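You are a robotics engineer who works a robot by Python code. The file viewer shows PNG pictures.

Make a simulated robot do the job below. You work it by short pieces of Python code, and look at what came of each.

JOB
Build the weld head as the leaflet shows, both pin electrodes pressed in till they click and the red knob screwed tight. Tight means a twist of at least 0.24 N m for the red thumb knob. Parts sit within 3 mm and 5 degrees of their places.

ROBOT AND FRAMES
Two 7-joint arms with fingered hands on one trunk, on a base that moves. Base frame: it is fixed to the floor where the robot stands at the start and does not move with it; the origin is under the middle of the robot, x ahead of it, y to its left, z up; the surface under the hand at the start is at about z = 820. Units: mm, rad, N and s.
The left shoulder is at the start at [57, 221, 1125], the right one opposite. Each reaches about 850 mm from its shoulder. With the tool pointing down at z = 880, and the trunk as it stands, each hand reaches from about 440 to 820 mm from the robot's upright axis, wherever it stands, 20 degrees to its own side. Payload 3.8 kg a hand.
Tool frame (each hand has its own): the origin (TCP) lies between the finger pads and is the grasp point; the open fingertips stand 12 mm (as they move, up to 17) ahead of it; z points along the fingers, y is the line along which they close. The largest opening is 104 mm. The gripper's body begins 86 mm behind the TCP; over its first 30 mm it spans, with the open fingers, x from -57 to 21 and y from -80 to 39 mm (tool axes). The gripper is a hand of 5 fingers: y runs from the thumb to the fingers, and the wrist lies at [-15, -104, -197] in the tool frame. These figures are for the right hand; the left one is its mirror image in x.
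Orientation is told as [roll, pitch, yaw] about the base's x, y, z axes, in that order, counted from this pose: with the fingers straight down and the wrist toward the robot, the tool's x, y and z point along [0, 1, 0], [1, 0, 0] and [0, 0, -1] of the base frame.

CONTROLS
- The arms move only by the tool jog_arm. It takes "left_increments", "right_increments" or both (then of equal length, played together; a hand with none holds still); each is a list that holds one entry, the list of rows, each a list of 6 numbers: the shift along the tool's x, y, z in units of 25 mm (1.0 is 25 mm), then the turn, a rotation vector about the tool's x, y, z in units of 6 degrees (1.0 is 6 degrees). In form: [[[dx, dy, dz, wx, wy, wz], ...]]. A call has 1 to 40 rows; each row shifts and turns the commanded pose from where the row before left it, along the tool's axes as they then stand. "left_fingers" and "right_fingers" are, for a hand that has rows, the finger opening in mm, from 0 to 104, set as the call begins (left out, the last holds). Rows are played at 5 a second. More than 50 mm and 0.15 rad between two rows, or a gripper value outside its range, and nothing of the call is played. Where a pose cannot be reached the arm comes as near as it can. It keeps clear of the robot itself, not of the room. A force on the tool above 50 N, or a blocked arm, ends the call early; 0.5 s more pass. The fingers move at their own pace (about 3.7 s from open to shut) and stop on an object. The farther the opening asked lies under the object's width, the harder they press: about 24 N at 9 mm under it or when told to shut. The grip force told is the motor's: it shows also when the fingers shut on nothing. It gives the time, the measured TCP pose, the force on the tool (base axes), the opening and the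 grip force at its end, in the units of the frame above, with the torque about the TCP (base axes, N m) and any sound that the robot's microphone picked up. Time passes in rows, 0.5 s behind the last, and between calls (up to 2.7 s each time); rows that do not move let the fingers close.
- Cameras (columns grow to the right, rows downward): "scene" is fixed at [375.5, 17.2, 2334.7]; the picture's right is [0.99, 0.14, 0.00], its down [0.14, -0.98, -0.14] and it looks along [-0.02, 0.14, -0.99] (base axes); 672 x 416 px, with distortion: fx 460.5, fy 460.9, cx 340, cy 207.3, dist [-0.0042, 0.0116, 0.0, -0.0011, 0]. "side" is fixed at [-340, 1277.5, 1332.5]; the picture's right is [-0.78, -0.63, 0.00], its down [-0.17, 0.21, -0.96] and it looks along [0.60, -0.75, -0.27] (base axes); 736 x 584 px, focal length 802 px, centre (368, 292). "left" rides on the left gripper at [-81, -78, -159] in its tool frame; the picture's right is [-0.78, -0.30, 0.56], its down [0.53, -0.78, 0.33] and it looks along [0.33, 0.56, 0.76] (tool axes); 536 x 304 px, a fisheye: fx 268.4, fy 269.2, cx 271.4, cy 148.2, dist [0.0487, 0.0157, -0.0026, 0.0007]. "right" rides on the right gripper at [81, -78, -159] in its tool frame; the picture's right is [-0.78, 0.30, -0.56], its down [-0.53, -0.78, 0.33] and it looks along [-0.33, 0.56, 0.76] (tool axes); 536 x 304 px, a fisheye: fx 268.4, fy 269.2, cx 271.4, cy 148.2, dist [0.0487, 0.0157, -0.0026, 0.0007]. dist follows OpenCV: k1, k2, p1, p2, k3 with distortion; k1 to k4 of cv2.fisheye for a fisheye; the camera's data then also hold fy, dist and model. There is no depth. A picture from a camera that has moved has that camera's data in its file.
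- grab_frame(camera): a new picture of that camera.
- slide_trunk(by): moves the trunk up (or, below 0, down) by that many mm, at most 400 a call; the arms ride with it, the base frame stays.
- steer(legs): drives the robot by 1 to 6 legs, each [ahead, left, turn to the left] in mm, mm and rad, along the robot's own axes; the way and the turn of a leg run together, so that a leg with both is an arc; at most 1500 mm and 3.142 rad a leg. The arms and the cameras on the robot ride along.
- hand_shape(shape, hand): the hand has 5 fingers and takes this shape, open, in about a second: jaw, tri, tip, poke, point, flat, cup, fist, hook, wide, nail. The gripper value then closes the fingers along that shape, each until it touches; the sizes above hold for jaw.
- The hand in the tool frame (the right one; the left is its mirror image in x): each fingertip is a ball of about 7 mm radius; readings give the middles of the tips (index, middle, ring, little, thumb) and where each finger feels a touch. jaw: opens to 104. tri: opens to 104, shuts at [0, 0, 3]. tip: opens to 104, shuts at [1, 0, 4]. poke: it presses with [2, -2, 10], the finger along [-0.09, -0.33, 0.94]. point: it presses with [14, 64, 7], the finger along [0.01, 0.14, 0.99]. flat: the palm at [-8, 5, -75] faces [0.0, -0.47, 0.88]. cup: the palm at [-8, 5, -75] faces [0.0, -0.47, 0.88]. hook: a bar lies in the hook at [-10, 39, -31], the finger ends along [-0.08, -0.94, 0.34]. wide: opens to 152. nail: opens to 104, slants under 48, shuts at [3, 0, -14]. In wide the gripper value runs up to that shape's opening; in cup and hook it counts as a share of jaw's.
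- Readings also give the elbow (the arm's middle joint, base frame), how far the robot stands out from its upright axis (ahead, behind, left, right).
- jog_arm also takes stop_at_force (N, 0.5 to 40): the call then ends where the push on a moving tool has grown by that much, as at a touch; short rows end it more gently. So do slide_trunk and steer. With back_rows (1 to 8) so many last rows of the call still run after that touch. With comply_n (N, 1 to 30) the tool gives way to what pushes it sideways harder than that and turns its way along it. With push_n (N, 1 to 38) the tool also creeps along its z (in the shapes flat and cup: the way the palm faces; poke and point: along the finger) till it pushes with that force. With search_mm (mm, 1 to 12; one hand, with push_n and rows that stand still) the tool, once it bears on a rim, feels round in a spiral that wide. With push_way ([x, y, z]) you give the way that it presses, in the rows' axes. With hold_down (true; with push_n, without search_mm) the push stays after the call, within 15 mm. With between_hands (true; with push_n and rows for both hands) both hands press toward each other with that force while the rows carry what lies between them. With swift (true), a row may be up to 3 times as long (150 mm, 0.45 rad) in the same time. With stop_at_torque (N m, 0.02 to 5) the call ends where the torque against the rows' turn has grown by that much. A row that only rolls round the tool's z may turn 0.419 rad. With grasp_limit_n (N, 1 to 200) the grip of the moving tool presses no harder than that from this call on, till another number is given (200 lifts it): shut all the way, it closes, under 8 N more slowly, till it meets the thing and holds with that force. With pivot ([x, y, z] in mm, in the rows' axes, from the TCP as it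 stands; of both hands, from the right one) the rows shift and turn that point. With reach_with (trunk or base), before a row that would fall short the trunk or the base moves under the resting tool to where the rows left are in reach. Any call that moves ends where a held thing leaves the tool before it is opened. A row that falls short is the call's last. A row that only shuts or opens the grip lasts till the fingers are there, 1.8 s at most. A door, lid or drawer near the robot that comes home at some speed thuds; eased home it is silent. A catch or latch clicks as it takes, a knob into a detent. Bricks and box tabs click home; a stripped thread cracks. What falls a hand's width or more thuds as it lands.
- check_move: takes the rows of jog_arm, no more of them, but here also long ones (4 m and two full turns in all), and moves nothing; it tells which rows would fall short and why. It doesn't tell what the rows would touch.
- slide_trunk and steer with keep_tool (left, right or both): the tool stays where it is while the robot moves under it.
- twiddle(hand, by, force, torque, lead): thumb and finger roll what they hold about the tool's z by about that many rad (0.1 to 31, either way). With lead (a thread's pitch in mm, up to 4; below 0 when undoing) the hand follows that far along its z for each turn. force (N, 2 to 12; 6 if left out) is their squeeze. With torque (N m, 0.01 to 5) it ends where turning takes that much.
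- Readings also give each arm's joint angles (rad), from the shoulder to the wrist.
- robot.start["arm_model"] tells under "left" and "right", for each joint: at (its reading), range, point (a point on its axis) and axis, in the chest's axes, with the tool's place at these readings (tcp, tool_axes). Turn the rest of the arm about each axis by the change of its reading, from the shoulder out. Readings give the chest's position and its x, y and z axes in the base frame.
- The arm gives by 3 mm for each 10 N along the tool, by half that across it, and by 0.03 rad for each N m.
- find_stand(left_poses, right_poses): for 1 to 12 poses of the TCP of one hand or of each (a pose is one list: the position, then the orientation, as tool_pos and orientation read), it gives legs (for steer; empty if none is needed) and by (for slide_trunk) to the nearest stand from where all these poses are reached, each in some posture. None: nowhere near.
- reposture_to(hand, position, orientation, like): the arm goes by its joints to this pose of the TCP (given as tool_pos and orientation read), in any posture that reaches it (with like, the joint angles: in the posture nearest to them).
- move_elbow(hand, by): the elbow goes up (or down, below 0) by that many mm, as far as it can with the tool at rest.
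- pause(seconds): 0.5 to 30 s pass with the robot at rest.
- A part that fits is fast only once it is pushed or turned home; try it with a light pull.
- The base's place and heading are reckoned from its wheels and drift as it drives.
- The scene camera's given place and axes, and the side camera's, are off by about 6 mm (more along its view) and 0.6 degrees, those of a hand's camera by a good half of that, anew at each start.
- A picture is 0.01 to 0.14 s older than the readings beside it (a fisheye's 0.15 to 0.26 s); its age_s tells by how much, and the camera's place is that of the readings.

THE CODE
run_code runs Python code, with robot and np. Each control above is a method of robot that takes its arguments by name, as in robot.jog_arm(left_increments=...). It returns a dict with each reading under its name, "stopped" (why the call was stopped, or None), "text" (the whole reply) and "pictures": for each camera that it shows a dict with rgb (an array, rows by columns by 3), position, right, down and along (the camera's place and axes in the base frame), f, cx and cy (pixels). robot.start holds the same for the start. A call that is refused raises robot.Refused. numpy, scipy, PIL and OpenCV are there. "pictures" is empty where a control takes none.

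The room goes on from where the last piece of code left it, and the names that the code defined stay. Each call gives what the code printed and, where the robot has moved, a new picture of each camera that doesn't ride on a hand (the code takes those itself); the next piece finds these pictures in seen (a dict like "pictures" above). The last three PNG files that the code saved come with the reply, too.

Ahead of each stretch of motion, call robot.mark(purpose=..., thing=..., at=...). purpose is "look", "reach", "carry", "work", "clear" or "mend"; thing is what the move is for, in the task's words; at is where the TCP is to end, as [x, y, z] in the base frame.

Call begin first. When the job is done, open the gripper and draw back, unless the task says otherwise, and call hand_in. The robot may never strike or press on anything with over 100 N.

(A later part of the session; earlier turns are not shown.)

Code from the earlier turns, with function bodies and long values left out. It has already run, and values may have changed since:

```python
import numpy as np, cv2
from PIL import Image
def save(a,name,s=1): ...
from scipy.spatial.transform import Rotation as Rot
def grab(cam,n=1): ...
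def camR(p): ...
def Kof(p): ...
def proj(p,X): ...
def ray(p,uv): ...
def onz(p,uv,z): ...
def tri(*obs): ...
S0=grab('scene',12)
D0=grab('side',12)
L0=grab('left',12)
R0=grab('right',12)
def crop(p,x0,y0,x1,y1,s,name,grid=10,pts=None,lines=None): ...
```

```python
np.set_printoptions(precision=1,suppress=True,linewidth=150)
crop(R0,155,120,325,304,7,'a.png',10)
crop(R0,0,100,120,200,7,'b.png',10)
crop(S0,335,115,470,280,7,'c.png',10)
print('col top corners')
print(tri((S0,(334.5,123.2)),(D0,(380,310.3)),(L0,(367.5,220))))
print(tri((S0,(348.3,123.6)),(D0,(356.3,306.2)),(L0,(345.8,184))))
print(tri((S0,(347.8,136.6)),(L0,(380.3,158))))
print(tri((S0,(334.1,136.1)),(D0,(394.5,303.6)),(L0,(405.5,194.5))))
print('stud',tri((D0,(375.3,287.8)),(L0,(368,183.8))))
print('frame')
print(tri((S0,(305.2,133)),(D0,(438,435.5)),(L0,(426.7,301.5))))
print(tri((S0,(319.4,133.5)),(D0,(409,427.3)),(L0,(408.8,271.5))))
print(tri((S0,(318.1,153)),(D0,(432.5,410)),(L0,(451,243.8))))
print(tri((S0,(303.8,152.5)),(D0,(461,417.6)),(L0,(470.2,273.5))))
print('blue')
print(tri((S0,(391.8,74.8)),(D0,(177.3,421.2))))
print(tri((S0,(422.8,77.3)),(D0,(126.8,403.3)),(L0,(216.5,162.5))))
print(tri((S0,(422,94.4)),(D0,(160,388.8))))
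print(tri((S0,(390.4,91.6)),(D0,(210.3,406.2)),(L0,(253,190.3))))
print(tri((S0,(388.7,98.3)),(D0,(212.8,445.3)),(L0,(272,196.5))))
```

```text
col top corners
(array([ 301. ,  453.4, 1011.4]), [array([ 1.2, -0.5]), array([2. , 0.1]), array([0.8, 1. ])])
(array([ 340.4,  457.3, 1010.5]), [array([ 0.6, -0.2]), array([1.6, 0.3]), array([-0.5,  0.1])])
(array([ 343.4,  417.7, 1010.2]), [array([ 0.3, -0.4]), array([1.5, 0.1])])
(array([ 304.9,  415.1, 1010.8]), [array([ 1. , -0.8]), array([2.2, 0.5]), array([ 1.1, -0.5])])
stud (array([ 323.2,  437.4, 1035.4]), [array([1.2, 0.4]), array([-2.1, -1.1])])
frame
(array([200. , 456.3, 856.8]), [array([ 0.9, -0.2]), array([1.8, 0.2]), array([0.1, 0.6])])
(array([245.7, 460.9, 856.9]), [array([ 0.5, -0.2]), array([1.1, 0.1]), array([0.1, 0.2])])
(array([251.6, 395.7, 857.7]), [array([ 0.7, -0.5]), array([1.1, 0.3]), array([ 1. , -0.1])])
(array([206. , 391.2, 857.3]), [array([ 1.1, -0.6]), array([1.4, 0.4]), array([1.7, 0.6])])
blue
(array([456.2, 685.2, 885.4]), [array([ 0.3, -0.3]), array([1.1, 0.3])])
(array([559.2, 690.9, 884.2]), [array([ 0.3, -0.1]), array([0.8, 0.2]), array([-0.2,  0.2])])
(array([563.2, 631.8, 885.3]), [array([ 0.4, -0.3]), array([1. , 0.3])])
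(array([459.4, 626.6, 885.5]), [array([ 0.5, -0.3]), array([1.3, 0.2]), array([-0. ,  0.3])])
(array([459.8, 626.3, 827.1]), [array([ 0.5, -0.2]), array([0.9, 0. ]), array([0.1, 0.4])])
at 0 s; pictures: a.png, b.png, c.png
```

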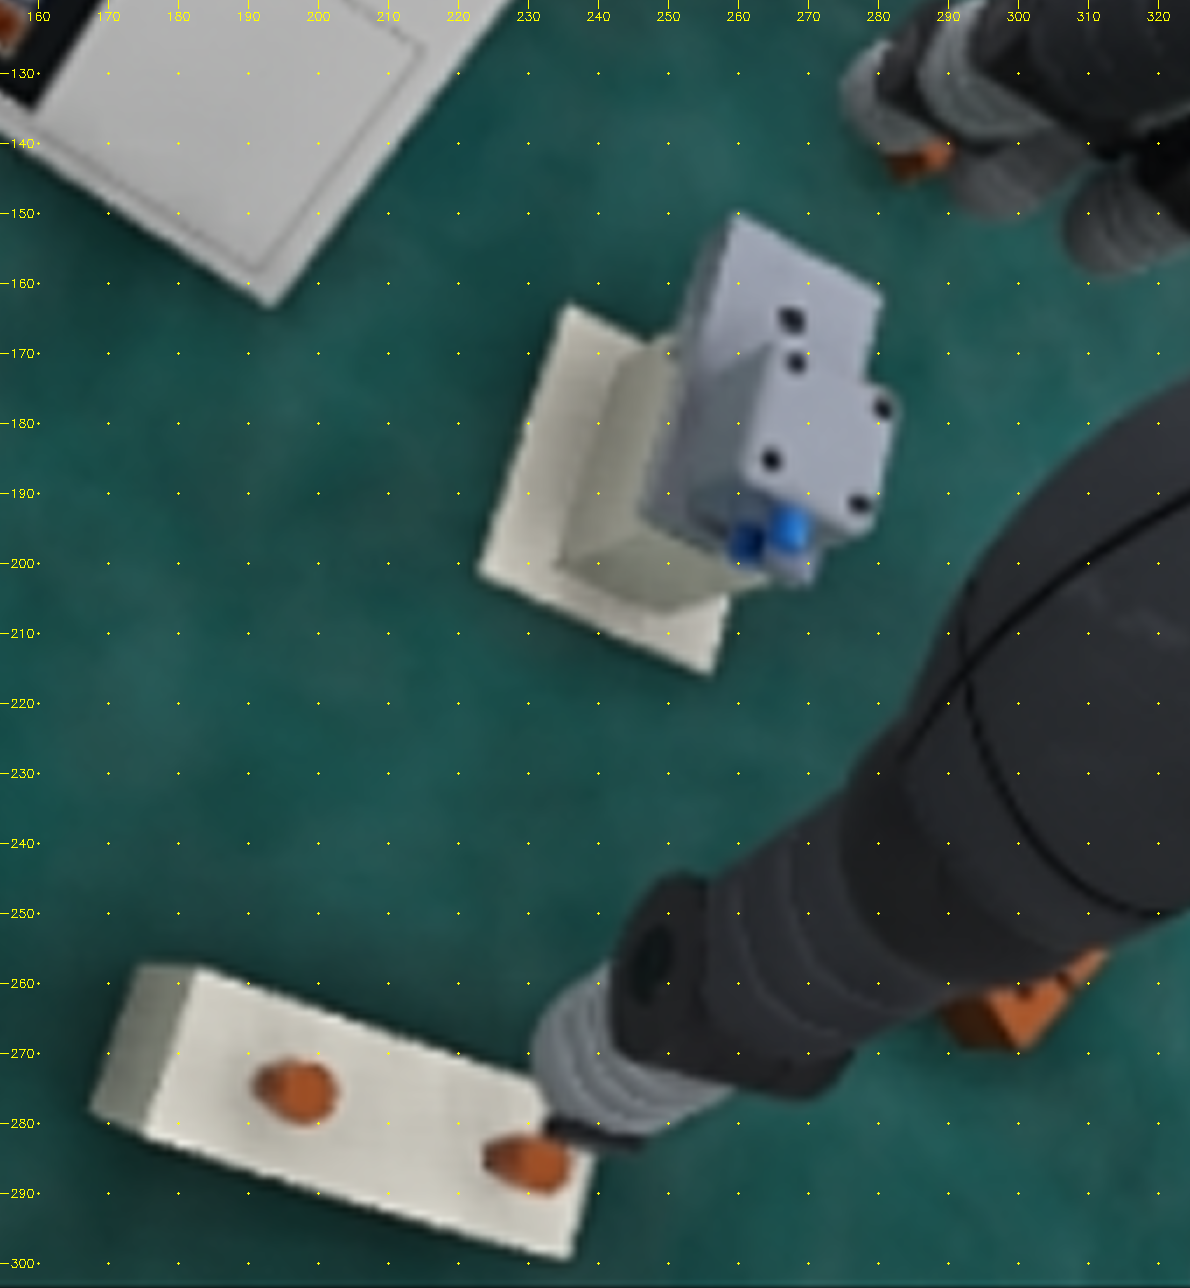

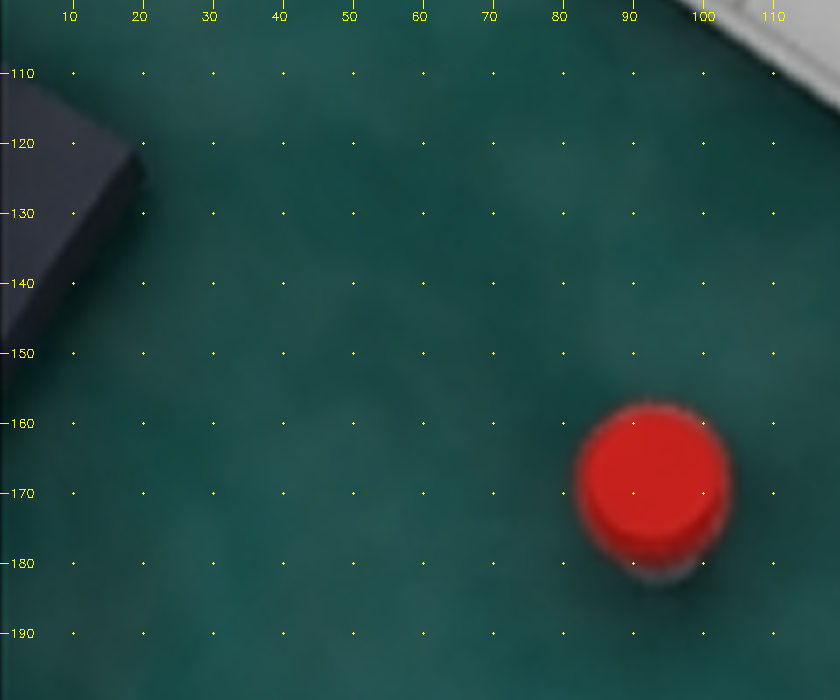

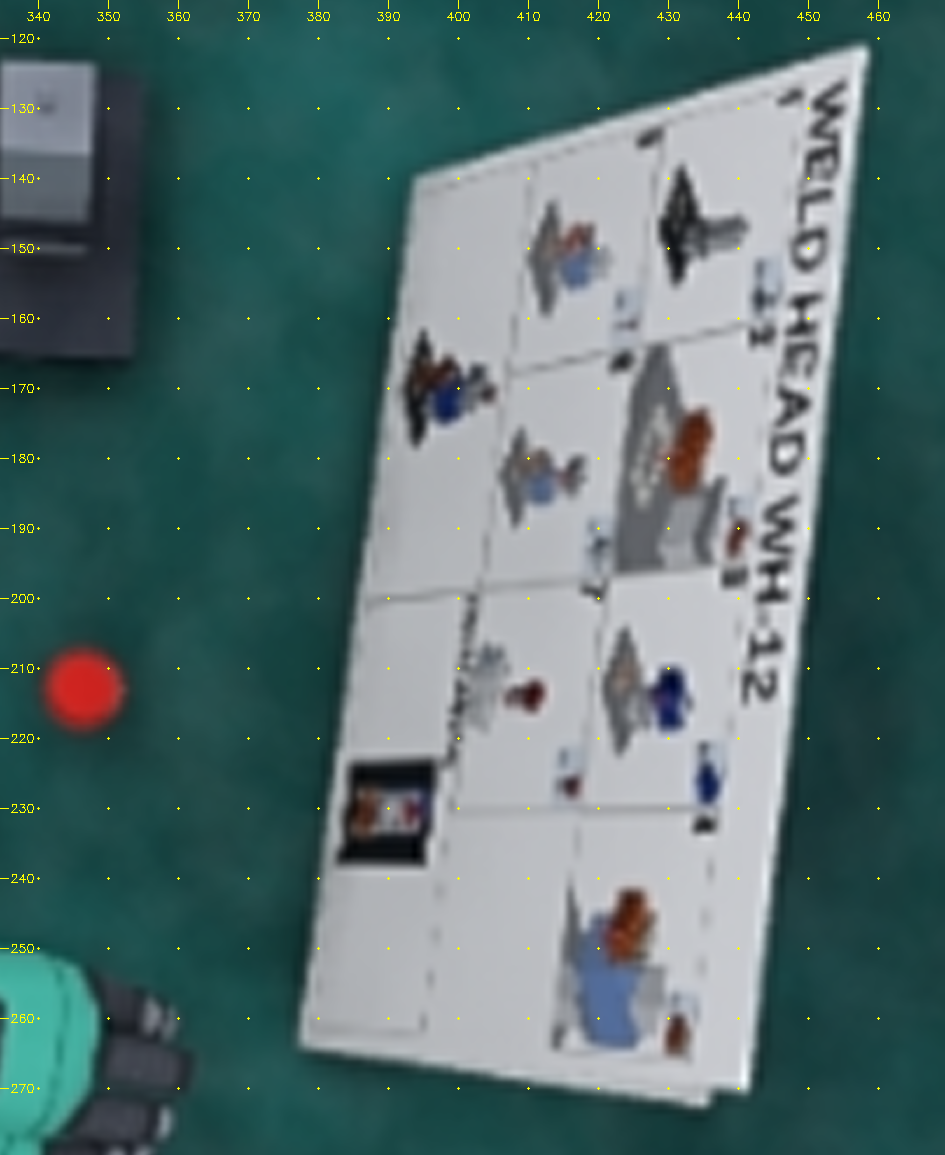

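```python
from scipy.optimize import least_squares
R0T=np.array([[0,1,0],[1,0,0],[0,0,-1.]]).T
def Rof(o): return Rot.from_euler('xyz',o).as_matrix()@R0T
def oof(R): return Rot.from_matrix(R@R0T.T).as_euler('xyz')
def Rz(a): return np.array([[np.cos(a),-np.sin(a),0],[np.sin(a),np.cos(a),0],[0,0,1.]])
def rv(v): return Rot.from_rotvec(v).as_matrix()
PAR={};PRI={}
def par(n,v,s):
    PAR[n]=np.array(v,float,ndmin=1); PRI[n]=(PAR[n].copy(),np.ones(len(PAR[n]))*s)
PIC={}
def addpic(name,p,cam,stand=0,state=None):
    PIC[name]=dict(p=p,cam=cam,stand=stand,state=state)
    if cam in('left','right'): par('n_'+name,np.zeros(6),[.3]*3+[.001]*3)
for c,s in (('scene',[5,5,9,.007,.007,.007]),('side',[5,5,9,.007,.007,.007]),('left',[2.5,2.5,3.5,.004,.004,.004]),('right',[2.5,2.5,3.5,.004,.004,.004])):
    par('c_'+c,np.zeros(6),s)
def odo(P,stand):
    # reckoned frame -> world
    if stand==0: return np.eye(3),np.zeros(3)
    o=P['odo%d'%stand]; return Rz(o[2]),np.array([o[0],o[1],0])
def cam(name,P=None):
    P=P or PAR; e=PIC[name]; p=e['p']; d=P['c_'+e['cam']].copy()
    if 'n_'+name in P: d=d+P['n_'+name]
    R=camR(p); u,_,vt=np.linalg.svd(R); R=(u@vt).T
    pos=np.array(p['position'])+R@d[:3]; R=R@rv(d[3:])
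    if e['cam'] in('left','right'):
        Ro,to=odo(P,e['stand']); pos=Ro@pos+to; R=Ro@R
    q=dict(p); q['position']=pos; q['right'],q['down'],q['along']=R.T
    return q
addpic('S0',S0,'scene');addpic('D0',D0,'side');addpic('L0',L0,'left',0,robot.start);addpic('R0',R0,'right',0,robot.start)
par('zt',820,3)
def W(P,o,x,y,z):
    q=P[o]; c,s=np.cos(q[2]),np.sin(q[2]); return np.array([q[0]+c*x-s*y,q[1]+s*x+c*y,P['zt'][0]+z])
B=[50,50,1]
par('base',[322,436,.1],B); par('col',[20,184,209],10); par('frame',[-96,23,33,16,26,30],10); par('plate',[44,-150,66,22],10); par('collar',[28,75],10)
par('blue',[532,660,.05],B); par('blued',[29,-74,29.5,58,21,-45],10)
par('knob',[350,200,0],B); par('knobd',[55],10)
par('cyl',[500,-80,.1],B); par('cyld',[15,120,45,85,67,27,-28],15); par('cst',[500,-80,.1],B); par('cstd',[46,42,4],[10,10,2])
par('pst',[295,-40,.1],B); par('pstd',[21,55,50],15); par('pind',[30,80],15)
par('anv',[690,-130,-.66],B); par('anvd',[25,15,20],[5,5,5])
par('hold',[410,-230,1.06],B); par('holdd',[15,48,29,-14],10)
OBS=[]
def ob(f,s=0.4,**k):
    for n,uv in k.items(): OBS.append((n,f,np.array(uv,float),s))
def free(name,s=0.4,**k):
    if name not in PAR:
        X,_=tri(*[(cam(n),uv) for n,uv in k.items()]); par(name,X,100)
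    ob(lambda P:P[name],s,**k)
colc=lambda a,b:(lambda P:W(P,'base',a*P['col'][0],b*P['col'][0],P['col'][1]))
colb=lambda a,b:(lambda P:W(P,'base',a*P['col'][0],b*P['col'][0],P['plate'][3]))
colm=lambda a,b:(lambda P:W(P,'base',a*P['col'][0],b*P['col'][0],P['collar'][1]))
collar=lambda a,b:(lambda P:W(P,'base',a*P['collar'][0],b*P['collar'][0],P['collar'][1]))
stud=lambda P:W(P,'base',0,0,P['col'][2])
fro=lambda a,b:(lambda P:W(P,'base',P['frame'][0]+a*P['frame'][1],b*P['frame'][2],P['frame'][5]))
fri=lambda a,b:(lambda P:W(P,'base',P['frame'][0]+a*P['frame'][3],b*P['frame'][4],P['frame'][5]))
plc=lambda a,b,t=1:(lambda P:W(P,'base',P['plate'][0 if a>0 else 1],b*P['plate'][2],t*P['plate'][3]))
ob(colc(-1,1),S0=(334.5,123.2),D0=(380,310.3),L0=(367.5,220))
ob(colc(1,1),S0=(348.3,123.6),D0=(356.3,306.2),L0=(345.8,184))
ob(colc(1,-1),S0=(347.8,136.6),L0=(380.3,158))
ob(colc(-1,-1),S0=(334.1,136.1),D0=(394.5,303.6),L0=(405.5,194.5))
ob(stud,D0=(375.3,287.8),L0=(368,183.8))
ob(colb(-1,1),D0=(380.5,418));ob(colb(1,1),D0=(357.5,412.5))
ob(colm(-1,1),D0=(380.3,381.2),L0=(390,229));ob(colm(-1,-1),L0=(416.3,210),S0=(334.2,145.7));ob(colm(1,-1),S0=(347,146.2))
ob(collar(-1,1),.6,D0=(381.3,384.8));ob(collar(1,1),.6,D0=(349.3,377));ob(collar(-1,-1),.6,D0=(402,372.5))
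ob(fro(-1,1),S0=(305.2,133),D0=(438,435.5),L0=(426.7,301.5))
ob(fro(1,1),S0=(319.4,133.5),D0=(409,427.3),L0=(408.8,271.5))
ob(fro(1,-1),S0=(318.1,153),D0=(432.5,410),L0=(451,243.8))
ob(fro(-1,-1),S0=(303.8,152.5),D0=(461,417.6),L0=(470.2,273.5))
ob(fri(-1,1),L0=(428.8,293.6));ob(fri(1,1),L0=(416.8,273.3));ob(fri(1,-1),L0=(449.2,252));ob(fri(-1,-1),L0=(462.2,272))
ob(plc(1,1),.6,D0=(323.8,422.6),L0=(346.5,213.5));ob(plc(1,1,0),.6,D0=(324,433));ob(plc(-1,1),.6,D0=(445,456.7));ob(plc(-1,1,0),.6,D0=(444.8,468))
ob(plc(-1,-1),.6,D0=(489.7,418),L0=(505,274.5),S0=(295.3,163));ob(plc(1,-1),.6,L0=(422,159),R0=(18.5,121),S0=(353.6,165.4))
blc=lambda a,b,t=1,o='blue':(lambda P:W(P,o,P['blued'][0 if a>0 else 1],b*P['blued'][2],t*P['blued'][3]))
blh=lambda a,b,o='blue':(lambda P:W(P,o,a*P['blued'][4],b*P['blued'][4],P['blued'][3]))
ob(blc(-1,1),S0=(391.8,74.8),D0=(177.3,421.2));ob(blc(1,1),S0=(422.8,77.3),D0=(126.8,403.3),L0=(216.5,162.5))
ob(blc(1,-1),S0=(422,94.4),D0=(160,388.8));ob(blc(-1,-1),S0=(390.4,91.6),D0=(210.3,406.2),L0=(253,190.3))
ob(blc(-1,-1,0),.6,S0=(388.7,98.3),D0=(212.8,445.3),L0=(272,196.5));ob(blc(-1,1,0),.6,D0=(181,462));ob(blc(1,1,0),.6,D0=(131,442.5))
ob(blh(1,1),D0=(137,402.1),S0=(419.6,79.8));ob(blh(1,-1),D0=(159.3,392.6),S0=(419,91.2));ob(blh(-1,-1),D0=(178.2,399),S0=(407.3,90.3),L0=(240.5,169.5));ob(blh(-1,1),D0=(155.8,408.8),S0=(408,79),L0=(225.6,179.5))
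ob(lambda P:W(P,'blue',P['blued'][5],0,P['blued'][3]),D0=(180,408.6),S0=(399.7,84),L0=(236.8,185.7))
ob(lambda P:W(P,'knob',0,0,P['knobd'][0]),.5,S0=(346.3,212.8),D0=(435.5,338.6),R0=(93,166.8),L0=(513.3,85.3))
free('lf_bl',S0=(393.7,139.6),D0=(268,402.5),L0=(328.7,139.8),R0=(24.8,47))
free('lf_br',S0=(377.2,264),D0=(424,332.4),L0=(514.7,11.7),R0=(193.2,163.6))
free('lf_tl',S0=(458.5,120.6),D0=(196,226.3))
free('lf_tr',S0=(441.6,270.7),R0=(294.6,37.5))
free('lf_red',S0=(393.2,230.4),L0=(458.6,9.2),R0=(160.8,107.7))
free('lf_x1',S0=(402.7,199),D0=(334.2,314),L0=(403.5,25),R0=(122.2,62.3))
free('lf_x2',S0=(386.6,201.2),D0=(353.6,359.4),L0=(426.5,69),R0=(105,100.6))
free('lf_x3',S0=(407,168.3),D0=(294.3,328.2),L0=(352,59.3),R0=(80.3,32))
scr=lambda a,b:(lambda P:W(P,'cyl',a*P['cyld'][0],b*P['cyld'][0],P['cyld'][1]))
ob(scr(1,1),S0=(380.3,300.3),R0=(268.3,171.3));ob(scr(1,-1),S0=(380,309.9),R0=(280.7,177.9));ob(scr(-1,1),S0=(371.1,300),R0=(264.7,185.2));ob(scr(-1,-1),S0=(370.7,309.6),R0=(277.3,191.4))
ob(lambda P:W(P,'cyl',P['cyld'][2],0,P['cyld'][3]),S0=(389.8,305),R0=(267.6,165.3),D0=(438.4,281.7))
ob(lambda P:W(P,'cyl',P['cyld'][4],P['cyld'][5],P['cyld'][3]),S0=(397.3,296.4),R0=(259.7,149.6),D0=(422.7,283.4))
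ob(lambda P:W(P,'cyl',P['cyld'][4],-P['cyld'][5],P['cyld'][3]),S0=(396.7,313.9),R0=(280.8,161.7),D0=(435,277.2))
ob(lambda P:W(P,'cyl',P['cyld'][6],-P['cyld'][5],P['cyld'][3]),.7,S0=(366.4,312.4),R0=(270.5,203))
cst=lambda a,b:(lambda P:W(P,'cst',a*P['cstd'][0],b*P['cstd'][1],P['cstd'][2]))
ob(cst(1,1),S0=(390.7,290.7),R0=(235.7,162.8),D0=(425.2,318.4));ob(cst(-1,1),S0=(362.4,289.3),R0=(222.8,201.2),D0=(464,326));ob(cst(-1,-1),S0=(361.3,315.2),R0=(256.2,216));ob(cst(1,-1),S0=(389.7,316.7))
pst=lambda a,b,t=1:(lambda P:W(P,'pst',a*P['pstd'][0],b*P['pstd'][1],t*P['pstd'][2]))
ob(pst(-1,-1),S0=(306.3,305.8),R0=(236.2,299.7));ob(pst(1,-1),S0=(319.8,306.5));ob(pst(1,1),R0=(182.7,257.6));ob(pst(-1,1),R0=(175,281.7));ob(pst(1,1,0),.6,R0=(174.3,257.3));ob(pst(-1,1,0),.6,R0=(167,278.3))
pin=lambda b:(lambda P:W(P,'pst',0,b*P['pind'][0],P['pind'][1]))
ob(pin(1),S0=(314,278.2),R0=(198.8,275.6),D0=(533.4,302.8));ob(pin(-1),S0=(313,298),R0=(232,286),D0=(545.2,295))
anv=lambda a,b,t=1:(lambda P:W(P,'anv',a*P['anvd'][0],b*P['anvd'][1],t*P['anvd'][2]))
ob(anv(-1,1),S0=(429.4,319.3));ob(anv(-1,-1),S0=(422.4,326.3));ob(anv(1,1),S0=(440.8,331));ob(anv(1,-1),S0=(434,338.2))
hh=lambda b:(lambda P:W(P,'hold',0,b*P['holdd'][0],P['holdd'][1]))
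ob(hh(1),S0=(339.3,353.6));ob(hh(-1),S0=(346.6,359.7))
ob(lambda P:W(P,'hold',P['holdd'][3],P['holdd'][2],P['holdd'][1]),S0=(333,354.5),R0=(300.5,269.5));ob(lambda P:W(P,'hold',P['holdd'][3],-P['holdd'][2],P['holdd'][1]),S0=(347.2,366))
EXTRA=[]
def solve(names=None,show=1.0):
    names=names or list(PAR)
    ix=np.cumsum([0]+[len(PAR[n]) for n in names])
    by={}
    for o in OBS: by.setdefault(o[0],[]).append(o)
    def un(x):
        P=dict(PAR)
        for i,n in enumerate(names): P[n]=x[ix[i]:ix[i+1]]
        return P
    def res(x):
        P=un(x); r=[]
        for n,l in by.items():
            r.append(((proj(cam(n,P),[o[1](P) for o in l])-np.array([o[2] for o in l]))/np.array([o[3] for o in l])[:,None]).ravel())
        for f in EXTRA: r.append(np.atleast_1d(f(P)))
        for n in names: r.append((P[n]-PRI[n][0])/PRI[n][1])
        return np.concatenate(r)
    sc=np.concatenate([np.minimum(PRI[n][1],5) for n in names])
    s=least_squares(res,np.concatenate([PAR[n] for n in names]),x_scale=sc,max_nfev=25,ftol=1e-5)
    PAR.update({k:v.copy() for k,v in un(s.x).items()})
    C=np.sqrt(np.diag(np.linalg.inv(s.jac.T@s.jac)))
    global SD; SD={n:C[ix[i]:ix[i+1]] for i,n in enumerate(names)}
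    print('chi2',round(2*s.cost,1),'n',len(s.fun)-len(s.x))
    for o in OBS:
        e=proj(cam(o[0]),o[1](PAR))[0]-o[2]
        if np.linalg.norm(e)>show: print('  res',o[0],o[2],e)
def rep(*ns):
    with np.printoptions(precision=3):
        for n in ns: print(n,PAR[n],'+-',np.round(SD.get(n,0),3))
solve()
rep(*[n for n in PAR if not n.startswith('n_')])
```

```text
chi2 149.9 n 318
  res D0 [380.5 418. ] [-0.2  1.1]
  res D0 [323.8 422.6] [ 0.2 -1.2]
  res D0 [445.  456.7] [-0.4 -1. ]
  res D0 [444.8 468. ] [-0.5  1.2]
c_scene [ 0.239  5.048  2.373  0.003  0.004 -0.003] +- [3.598 3.326 5.267 0.002 0.003 0.002]
c_side [-2.489  1.216 -9.24  -0.005  0.003  0.01 ] +- [3.06  2.504 5.129 0.002 0.002 0.001]
c_left [ 2.513 -1.987  1.195 -0.001 -0.004  0.001] +- [1.785 1.829 1.891 0.002 0.002 0.002]
c_right [-1.943 -0.754 -5.66   0.002 -0.003 -0.   ] +- [1.932 1.88  2.01  0.003 0.003 0.002]
zt [820.452] +- [2.197]
base [326.007 435.353   0.095] +- [1.95  1.902 0.003]
col [ 19.61  183.088 207.083] +- [0.13  0.924 1.083]
frame [-98.403  23.019  33.041  15.498  25.14   26.338] +- [0.5   0.214 0.255 0.27  0.279 0.587]
plate [  44.302 -149.726   68.969   19.583] +- [0.542 0.779 0.466 0.557]
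collar [27.571 77.324] +- [0.439 0.665]
blue [536.668 662.089   0.053] +- [2.375 2.464 0.004]
blued [ 29.548 -73.99   29.539  59.111  19.756 -45.78 ] +- [0.532 0.56  0.266 0.522 0.22  0.637]
knob [376.251 208.114   0.   ] +- [2.108 1.946 1.   ]
knobd [57.212] +- [1.055]
cyl [501.197 -61.76    0.091] +- [2.443 2.475 0.008]
cyld [ 13.921 108.621  46.258  71.861  68.696  26.529 -24.075] +- [0.242 1.457 0.807 1.168 0.76  0.444 1.308]
cst [510.991 -61.122   0.091] +- [2.532 2.55  0.007]
cstd [45.161 40.645  1.449] +- [0.4   0.445 1.096]
pst [308.661 -40.242   0.098] +- [2.173 2.343 0.006]
pstd [20.179 55.516 57.146] +- [0.346 0.45  1.746]
pind [29.502 81.42 ] +- [0.419 1.084]
anv [ 694.129 -114.382   -0.656] +- [3.254 2.87  0.021]
anvd [25.328 15.62  20.008] +- [0.627 0.632 4.998]
hold [ 428.48  -236.197    1.033] +- [2.616 3.163 0.025]
holdd [ 14.568  30.415  27.841 -13.475] +- [0.866 2.721 0.788 1.147]
lf_bl [500.994 483.959 823.245] +- [2.305 2.145 2.316]
lf_br [498.449  63.069 824.213] +- [2.433 2.273 2.477]
lf_tl [ 650.589  481.937 1085.193] +- [2.634 2.313 1.888]
lf_tr [ 651.891   61.01  1082.237] +- [2.849 2.234 2.206]
lf_red [530.834 172.312 879.37 ] +- [2.448 2.066 2.463]
lf_x1 [545.984 273.054 906.445] +- [2.371 1.993 2.154]
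lf_x2 [503.38  272.486 830.641] +- [2.324 2.001 2.354]
lf_x3 [548.105 372.582 906.678] +- [2.354 2.022 2.126]
at 0 s; pictures: none, as the robot has not moved
```

```python
AM=robot.start['arm_model']
def fk(h,q,full=False):
    m=AM[h]; R=np.eye(3);t=np.zeros(3);pts=[];ax=[]
    for i in range(7):
        p=np.array(m['point'][i]);a=np.array(m['axis'][i]);a=a/np.linalg.norm(a)
        pts.append(R@p+t);ax.append(R@a)
        Ri=rv(a*(q[i]-m['at'][i])); t=R@(p-Ri@p)+t; R=R@Ri
    T=R@np.array(m['tcp'])+t; Rt=R@np.array(m['tool_axes']).T
    return (T,Rt,np.array(pts),np.array(ax)) if full else (T,Rt)
st=robot.start
def chest(st): return np.array(st['chest position']),np.array(st['chest axes']).T
cp,cR=chest(st)
for h in('left','right'):
    T,Rt,pts,ax=fk(h,st[h+'_joint angles'],True); print(cp+cR@T,st[h+'_tool_pos'],np.round(oof(cR@Rt),3).tolist(),cp+cR@pts[3],st[h+'_elbow'],Rt.T@(pts[5]-T),cp+cR@pts[1])
rad=np.radians;deg=np.degrees
def pose(p,yaw,tilt=0,tx=0):
    R=Rof([0,0,rad(yaw)])@rv([0,rad(tilt),0])@rv([rad(tx),0,0]); return np.array(p,float),R
def pl(P): return [float(v) for v in P[0]]+[float(v) for v in oof(P[1])]
def fs(l=None,r=None):
    k={}
    if l:k['left_poses']=[pl(x) for x in l]
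    if r:k['right_poses']=[pl(x) for x in r]
    return robot.find_stand(**k)['text']
print('anvil',fs(r=[pose([694,-114,835],52)]))
print('anvil',fs(r=[pose([694,-114,835],-38)]))
print('anvil place',fs(r=[pose([228,426,855],5.4)]))
print('anvil place',fs(r=[pose([228,426,855],95.4)]))
print('holder',fs(r=[pose([428,-236,845],149)]))
print('holder',fs(r=[pose([428,-236,845],-31)]))
print('holder L',fs(l=[pose([428,-236,845],-31)]))
RP=[pose([228,426,855],95.4),pose([428,-236,845],149),pose([228,426,990],95.4),pose([306,-11,895],50),pose([311,-70,895],50),pose([228,426,1020],50),pose([501,-62,915],95),pose([280,431,1040],95),pose([280,431,1120],95)]
LP=[pose([500,660,865],93,-30),pose([290,432,940],95,-30),pose([290,432,1090],95,-30),pose([376,208,870],-20),pose([326,435,1100],-20)]
print([x[1][:,2] for x in LP[:1]])
print('all',fs(LP,RP))
```

```text
[ 332.8  494.1 1077.6] [333.6, 493.7, 1076.4] [-0.001, -0.001, 0.0] [  46.1  487.4 1001.2] [48.2, 487.5, 1001.5] [  15.1 -104.4 -197.2] [  56.8  221.7 1125.7]
[ 361.5   43.4 1149.3] [362.5, 43.0, 1147.6] [0.0, 0.001, -0.0] [ 325.9 -272.2 1230.8] [327.0, -274.2, 1232.6] [ -15.1 -104.5 -197.3] [  56.8 -220.5 1125.7]
anvil legs: [[0.0, 0.0, 0.524]]
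by: 0.0
anvil legs: []
by: -200.0
anvil place legs: [[-75.0, 225.0, 0.0]]
by: 0.0
anvil place legs: [[0.0, 150.0, 0.0]]
by: 0.0
holder legs: []
by: 0.0
holder legs: []
by: 0.0
holder L legs: []
by: 0.0
[array([ 0.5,  0. , -0.9])]
all legs: None
by: None
at 0 s; pictures: scene, side
```

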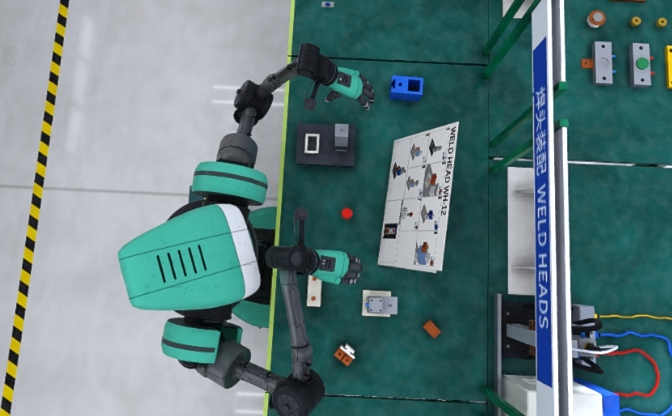

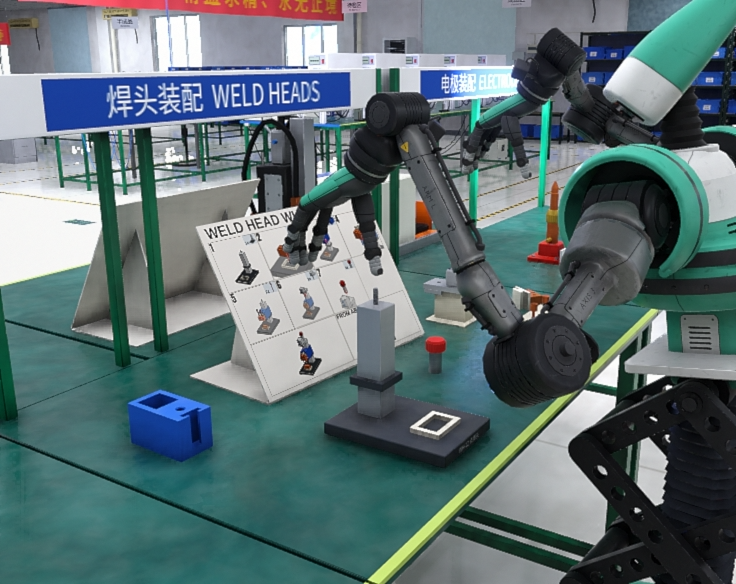

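```python
RNG=np.array(AM['left']['range'])
def ik(h,T,Rt,q0,it=60,center=0.0):
    q=np.array(q0,float)
    for k in range(it):
        t,R,pts,ax=fk(h,q,True)
        e=np.r_[(T-t)/300,Rot.from_matrix(Rt@R.T).as_rotvec()]
        if np.linalg.norm(e)<1e-4 and (center==0 or k>15): break
        J=np.vstack([np.cross(ax,t-pts).T/300,ax.T])
        Ji=J.T@np.linalg.inv(J@J.T+1e-3*np.eye(6))
        dq=Ji@e
        if center and k<it-8:
            m=0.45; g=np.maximum(0,RNG[:,0]+m-q)-np.maximum(0,q-RNG[:,1]+m)
            N=np.eye(7)-np.linalg.pinv(J)@J; dq=dq+center*N@g
        n=np.abs(dq).max()
        if n>.3:dq*=.3/n
        q=np.clip(q+dq,RNG[:,0],RNG[:,1])
    t,R=fk(h,q)
    return q,np.linalg.norm(T-t),np.linalg.norm(Rot.from_matrix(Rt@R.T).as_rotvec())
def margins(h,P,stand,up=0):
    # simple S-R-S measure: wrist distance, and best wrist pitch over sane elbow places
    x,y,a=stand; s=1 if h=='left' else -1
    sh=np.array([x,y,0])+Rz(a)@np.array([57,221*s,1125.+up])
    w=P[0]+P[1]@np.array([15*s,-104.4,-197.2]); hx=P[1]@np.array([0,.602,.799])
    d=np.linalg.norm(w-sh)
    if d>621: return d,None,None
    u=(w-sh)/d; l=(293**2-329**2+d*d)/(2*d); r=np.sqrt(max(293**2-l*l,0))
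    dn=np.array([0,0,-1.]);dn-=u*(dn@u);dn/=np.linalg.norm(dn); out=np.cross(u,dn)*s
    res=[]
    for ph in (30,60,90,120):
        e=sh+u*l+r*(np.cos(rad(ph))*dn+np.sin(rad(ph))*out); f=(w-e)/329
        res.append(int(deg(np.arccos(f@hx))))
    return d,res,Rz(-a)@(w-np.array([x,y,0]))
names=['anvpl','holdpk','holdpl','pin1','pin2','pinpl','cylpk','cylpl','cylup']
for stand,up in (((-50,150,0),0),((-60,150,.2),100),((-60,120,.3),150),((-150,250,0),150),((-100,200,0),150)):
    print(stand,up)
    for n,P in zip(names,RP): print('  R',n,*[np.round(v) if v is not None else v for v in margins('right',P,stand,up)])
    for n,P in zip(['bluepk','bluepl','blueup','knobpk','knobpl'],LP): print('  L',n,*[np.round(v) if v is not None else v for v in margins('left',P,stand,up)])
print(onz(cam('S0'),[(289.5,0),(263,416),(276,205)],820))
print('head',tri((cam('S0'),(246,222)),(cam('D0'),(604,85))))
```

```text
(-50, 150, 0) 0
  R anvpl 470.0 [78 63 45 27] [ 303.  173. 1052.]
  R holdpk 564.0 [135 124 113 102] [ 575. -427. 1042.]
  R holdpl 469.0 [93 77 58 41] [ 303.  173. 1187.]
  R pin1 247.0 [96 74 49 23] [ 300. -251. 1092.]
  R pin2 266.0 [99 75 50 25] [ 305. -310. 1092.]
  R pinpl 449.0 [105  95  79  60] [ 222.  186. 1217.]
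  R cylpk 527.0 [108  93  80  70] [ 575. -315. 1112.]
  R cylpl 510.0 [94 80 64 49] [ 354.  178. 1237.]
  R cylup 533.0 [99 86 71 59] [ 354.  178. 1317.]
  L bluepk 437.0 [84 82 74 60] [ 444.  400. 1028.]
  L bluepl 190.0 [135 136 121  97] [ 238.  168. 1103.]
  L blueup 228.0 [158 161 137 112] [ 238.  168. 1253.]
  L knobpk 304.0 [93 82 66 46] [ 333.  108. 1067.]
  L knobpl 306.0 [121  96  72  52] [ 283.  335. 1297.]
(-60, 150, 0.2) 100
  R anvpl 468.0 [66 52 36 18] [ 341.  108. 1052.]
  R holdpk 564.0 [126 116 104  93] [ 489. -535. 1042.]
  R holdpl 436.0 [84 68 49 29] [ 341.  108. 1187.]
  R pin1 253.0 [79 59 37 15] [ 254. -307. 1092.]
  R pin2 274.0 [86 63 39 14] [ 248. -366. 1092.]
  R pinpl 414.0 [98 90 75 56] [ 265.  137. 1217.]
  R cylpk 510.0 [103  87  72  60] [ 511. -425. 1112.]
  R cylpl 466.0 [88 72 54 36] [ 392.  102. 1237.]
  R cylup 475.0 [96 79 61 45] [ 392.  102. 1317.]
  L bluepk 514.0 [69 69 64 54] [ 524.  302. 1028.]
  L bluepl 272.0 [115 118 109  91] [ 276.  116. 1103.]
  L blueup 245.0 [141 140 123  99] [ 276.  116. 1253.]
  L knobpk 386.0 [73 65 53 39] [ 358.   38. 1067.]
  L knobpl 309.0 [108  86  62  38] [ 354.  270. 1297.]
(-60, 120, 0.3) 150
  R anvpl 495.0 [58 46 31 15] [ 359.  102. 1052.]
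  R holdpk 558.0 [121 111  99  87] [ 442. -552. 1042.]
  R holdpl 451.0 [77 62 45 25] [ 359.  102. 1187.]
  R pin1 265.0 [68 50 32 19] [ 231. -302. 1092.]
  R pin2 281.0 [76 55 32 11] [ 219. -360. 1092.]
  R pinpl 430.0 [91 85 72 55] [ 286.  138. 1217.]
  R cylpk 501.0 [98 82 65 53] [ 475. -445. 1112.]
  R cylpl 472.0 [81 67 49 31] [ 409.   91. 1237.]
  R cylup 473.0 [90 75 57 39] [ 409.   91. 1317.]
  L bluepk 564.0 [56 57 53 46] [ 561.  277. 1028.]
  L bluepl 312.0 [102 106 100  86] [ 295.  116. 1103.]
  L blueup 261.0 [127 127 113  92] [ 295.  116. 1253.]
  L knobpk 420.0 [63 56 45 33] [ 368.   30. 1067.]
  L knobpl 334.0 [99 78 55 32] [ 388.  262. 1297.]
(-150, 250, 0) 150
  R anvpl 506.0 [65 50 34 19] [ 403.   73. 1052.]
  R holdpk 728.0 None None
  R holdpl 463.0 [81 64 46 28] [ 403.   73. 1187.]
  R pin1 410.0 [78 59 38 18] [ 400. -351. 1092.]
  R pin2 436.0 [82 63 43 25] [ 405. -410. 1092.]
  R pinpl 410.0 [85 75 59 40] [ 322.   86. 1217.]
  R cylpk 668.0 None None
  R cylpl 499.0 [85 69 53 38] [ 454.   78. 1237.]
  R cylup 499.0 [92 77 60 46] [ 454.   78. 1317.]
  L bluepk 552.0 [68 69 65 57] [ 544.  300. 1028.]
  L bluepl 363.0 [117 119 109  91] [ 338.   68. 1103.]
  L blueup 321.0 [138 138 123 101] [ 338.   68. 1253.]
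  L knobpk 480.0 [64 59 49 37] [ 433.    8. 1067.]
  L knobpl 327.0 [100  82  61  37] [ 383.  235. 1297.]
(-100, 200, 0) 150
  R anvpl 506.0 [61 48 32 16] [ 353.  123. 1052.]
  R holdpk 665.0 None None
  R holdpl 462.0 [79 63 44 26] [ 353.  123. 1187.]
  R pin1 355.0 [76 56 34 11] [ 350. -301. 1092.]
  R pin2 376.0 [80 60 38 16] [ 355. -360. 1092.]
  R pinpl 421.0 [87 78 63 46] [ 272.  136. 1217.]
  R cylpk 608.0 [93 87 82 78] [ 625. -365. 1112.]
  R cylpl 494.0 [83 67 50 35] [ 404.  128. 1237.]
  R cylup 494.0 [91 75 58 43] [ 404.  128. 1317.]
  L bluepk 518.0 [67 68 65 56] [ 494.  350. 1028.]
  L bluepl 306.0 [115 118 109  92] [ 288.  118. 1103.]
  L blueup 254.0 [138 139 123 100] [ 288.  118. 1253.]
  L knobpk 420.0 [66 61 52 41] [ 383.   58. 1067.]
  L knobpl 284.0 [102  82  58  34] [ 333.  285. 1297.]
[[  70.2  939.5  820. ]
 [ 208.6 -452.5  820. ]
 [ 141.2  207.6  820. ]]
head (array([ 154.1,   98.1, 1296.1]), [array([-0.2,  0.1]), array([-0.3,  0.1])])
at 0 s; pictures: none, as the robot has not moved
```

```python
from scipy.spatial.transform import Slerp
ST=dict(robot.start); STAND=0
def upd(r):
    ST.update({k:v for k,v in r.items() if k not in('pictures',)}); return r
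def cur(h,st=None,stand=None,P=None):
    st=st or ST; Ro,to=odo(P or PAR,STAND if stand is None else stand)
    return Ro@np.array(st[h+'_tool_pos'])+to, Ro@Rof(st[h+'_orientation'])
def path(P0,wps,v=35,w=0.115,blend=50,ease=True):
    Ps=[P0]+list(wps)
    L=[max(np.linalg.norm(b[0]-a[0])/v,np.linalg.norm(Rot.from_matrix(b[1]@a[1].T).as_rotvec())/w,1e-3) for a,b in zip(Ps,Ps[1:])]
    s=np.r_[0,np.cumsum(L)]; N=600; u=np.linspace(0,s[-1],N)
    X=np.stack([np.interp(u,s,[p[0][i] for p in Ps]) for i in range(3)],1)
    Q=Slerp(s,Rot.from_matrix([p[1] for p in Ps]))(u).as_quat()
    for i in range(1,N):
        if Q[i]@Q[i-1]<0:Q[i]*=-1
    Y=np.c_[X,Q]
    if len(Ps)>2 and blend:
        k=int(min(blend/v,L[0]*.9,L[-1]*.9)/s[-1]*N)
        if k>0:
            Z=np.r_[2*Y[0]-Y[k:0:-1],Y,2*Y[-1]-Y[-2:-k-2:-1]]; ker=np.ones(2*k+1)/(2*k+1)
            Y=np.stack([np.convolve(Z[:,i],ker,'valid') for i in range(7)],1)
    n=int(np.ceil(s[-1]+(2 if ease and s[-1]>.6 else 0))); n=max(n,1)
    wt=np.minimum(1,np.minimum(np.arange(1,n+1),np.arange(n,0,-1))/3.) if ease else np.ones(n)
    t=np.cumsum(wt)/wt.sum()*s[-1]
    Yt=np.stack([np.interp(t,u,Y[:,i]) for i in range(7)],1)
    return [(y[:3],Rot.from_quat(y[3:]).as_matrix()) for y in Yt]
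def rows(P0,Ps):
    out=[];a=P0
    for b in Ps:
        out.append([float(x) for x in np.r_[a[1].T@(b[0]-a[0])/25,Rot.from_matrix(a[1].T@b[1]).as_rotvec()/rad(6)]]);a=b
    return out
def plan(h,wps,**k):
    P0=cur(h); return rows(P0,path(P0,wps,**k))
def chk(h,wps,**k):
    r=plan(h,wps,**k); t=robot.check_move(**{h+'_increments':[r]})['text']; print(len(r),'rows:',t)
def brief(r,h):
    p,R=cur(h)
    print('t',r.get('time_s'),'stop:',r['stopped'],'| world',p,np.round(deg(oof(R)),2).tolist())
    for l in r['text'].split('\n'):
        o='left' if h=='right' else 'right'
        if not l.startswith((o+'_','time_s','stands out','chest axes','trunk travel',h+'_orient',h+'_tool_pos')): print('   ',l)
def go(h,wps,fing=None,v=35,w=0.115,blend=50,ease=True,hold=0,**k):
    r=plan(h,wps,v=v,w=w,blend=blend,ease=ease)+[[0.]*6]*hold
    a={h+'_increments':[r]}
    if fing is not None:a[h+'_fingers']=fing
    res=upd(robot.jog_arm(**a,**k)); brief(res,h); return res
def still(h,n,fing=None,**k):
    a={h+'_increments':[[[0.]*6]*n]}
    if fing is not None:a[h+'_fingers']=fing
    res=upd(robot.jog_arm(**a,**k)); brief(res,h); return res
def sim(h,q,stand,up,wps,cs=None):
    x,y,a=stand; c=np.array([x,y,up])+Rz(a)@cp; CR=Rz(a)@cR
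    if cs is not None: c,CR=cs
    T,R=fk(h,q); P0=(c+CR@T,Rot.from_matrix(CR@R).as_matrix())
    for n,P in wps:
        worst=0;mm=9
        for p in path(P0,[P],v=30,w=.1):
            q,e,er=ik(h,CR.T@(p[0]-c),CR.T@p[1],q,24,0.3); worst=max(worst,e,er*300); mm=min(mm,np.min(np.minimum(q-RNG[:,0],RNG[:,1]-q)))
        P0=P; el=c+CR@fk(h,q,True)[2][3]
        print('  ',n,np.round(q,2).tolist(),'err %.1f marg %.2f'%(worst,mm),'elb',np.round(el))
    return q
qL=robot.start['left_joint angles'];qR=robot.start['right_joint angles']
for stand,up in (((-70,140,.15),120),((-100,200,0),150)):
    for yaw,tilt in ((93,-10),(-87,20)):
        print(stand,up,yaw,tilt)
        sim('left',qL,stand,up,[('pre',pose([500,660,960],yaw,tilt)),('pk',pose([500,660,865],yaw,tilt)),('up',pose([450,610,1090],yaw,tilt)),('over',pose([290,432,1090],yaw+2,tilt)),('pl',pose([290,432,940],yaw+2,tilt))])
chk('right',[pose([694,-114,920],-38),pose([694,-114,843],-38)])
```

```text
(-70, 140, 0.15) 120 93 -10
   pre [-1.08, 2.49, 0.66, 1.21, 1.38, -1.14, 2.16] err 0.0 marg 0.07 elb [ 163.  565. 1301.]
   pk [-1.15, 2.57, 0.51, 1.06, 1.48, -0.94, 2.26] err 69.2 marg 0.00 elb [ 180.  551. 1284.]
   up [-0.79, 2.27, 0.83, 1.6, 1.31, -1.52, 2.17] err 52.2 marg 0.00 elb [  99.  601. 1348.]
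   over [-0.55, 2.35, 0.84, 2.32, 1.6, -1.72, 2.85] err 0.0 marg 0.15 elb [  83.  582. 1400.]
   pl [-1.09, 2.36, 0.86, 2.25, 1.17, -1.67, 3.0] err 15.7 marg 0.00 elb [ 141.  587. 1296.]
(-70, 140, 0.15) 120 -87 20
   pre [-1.15, 2.41, 0.9, 0.45, 2.86, -1.39, -2.32] err 151.7 marg 0.00 elb [ 154.  578. 1286.]
   pk [-1.15, 2.37, 0.91, 0.53, 2.86, -1.24, -2.42] err 241.1 marg 0.00 elb [ 146.  586. 1285.]
   up [-0.93, 2.1, 0.91, 1.11, 2.61, -1.29, -1.95] err 226.4 marg 0.00 elb [  74.  628. 1307.]
   over [-0.49, 1.51, 0.79, 2.25, 2.02, -1.1, -1.18] err 0.0 marg 0.26 elb [ -72.  660. 1236.]
   pl [-0.7, 1.62, 0.48, 2.18, 1.93, -0.67, -1.42] err 0.0 marg 0.25 elb [ -53.  661. 1243.]
(-100, 200, 0) 150 93 -10
   pre [-1.07, 2.43, 0.57, 1.29, 1.38, -1.15, 2.33] err 0.0 marg 0.09 elb [ 183.  601. 1329.]
   pk [-1.15, 2.57, 0.4, 1.12, 1.52, -0.92, 2.42] err 67.6 marg 0.00 elb [ 207.  571. 1312.]
   up [-0.76, 2.21, 0.74, 1.69, 1.31, -1.54, 2.34] err 49.9 marg 0.00 elb [ 123.  644. 1373.]
   over [-0.66, 2.4, 0.84, 2.3, 1.63, -1.73, 3.0] err 12.5 marg 0.00 elb [ 139.  602. 1418.]
   pl [-1.15, 2.41, 0.9, 2.18, 1.21, -1.7, 3.0] err 52.8 marg 0.00 elb [ 187.  599. 1316.]
(-100, 200, 0) 150 -87 20
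   pre [-1.15, 2.21, 0.81, 0.76, 2.86, -1.15, -2.28] err 95.7 marg 0.00 elb [ 148.  643. 1304.]
   pk [-1.15, 2.21, 0.85, 0.76, 2.86, -1.04, -2.41] err 214.2 marg 0.00 elb [ 148.  643. 1305.]
   up [-0.78, 1.92, 0.76, 1.35, 2.52, -1.12, -1.84] err 198.3 marg 0.00 elb [  66.  689. 1327.]
   over [-0.52, 1.41, 0.75, 2.36, 1.81, -1.03, -0.98] err 0.0 marg 0.15 elb [ -44.  713. 1240.]
   pl [-0.7, 1.6, 0.37, 2.24, 1.69, -0.51, -1.16] err 0.0 marg 0.15 elb [ -10.  713. 1267.]
17 rows: every row is in reach
right fingertips at the last pose, as now bent (base frame): [[742.0, -146.0, 841.0], [733.0, -160.0, 840.0], [722.0, -173.0, 844.0], [711.0, -184.0, 863.0], [647.0, -78.0, 842.0]]
at 0 s; pictures: scene, side
```

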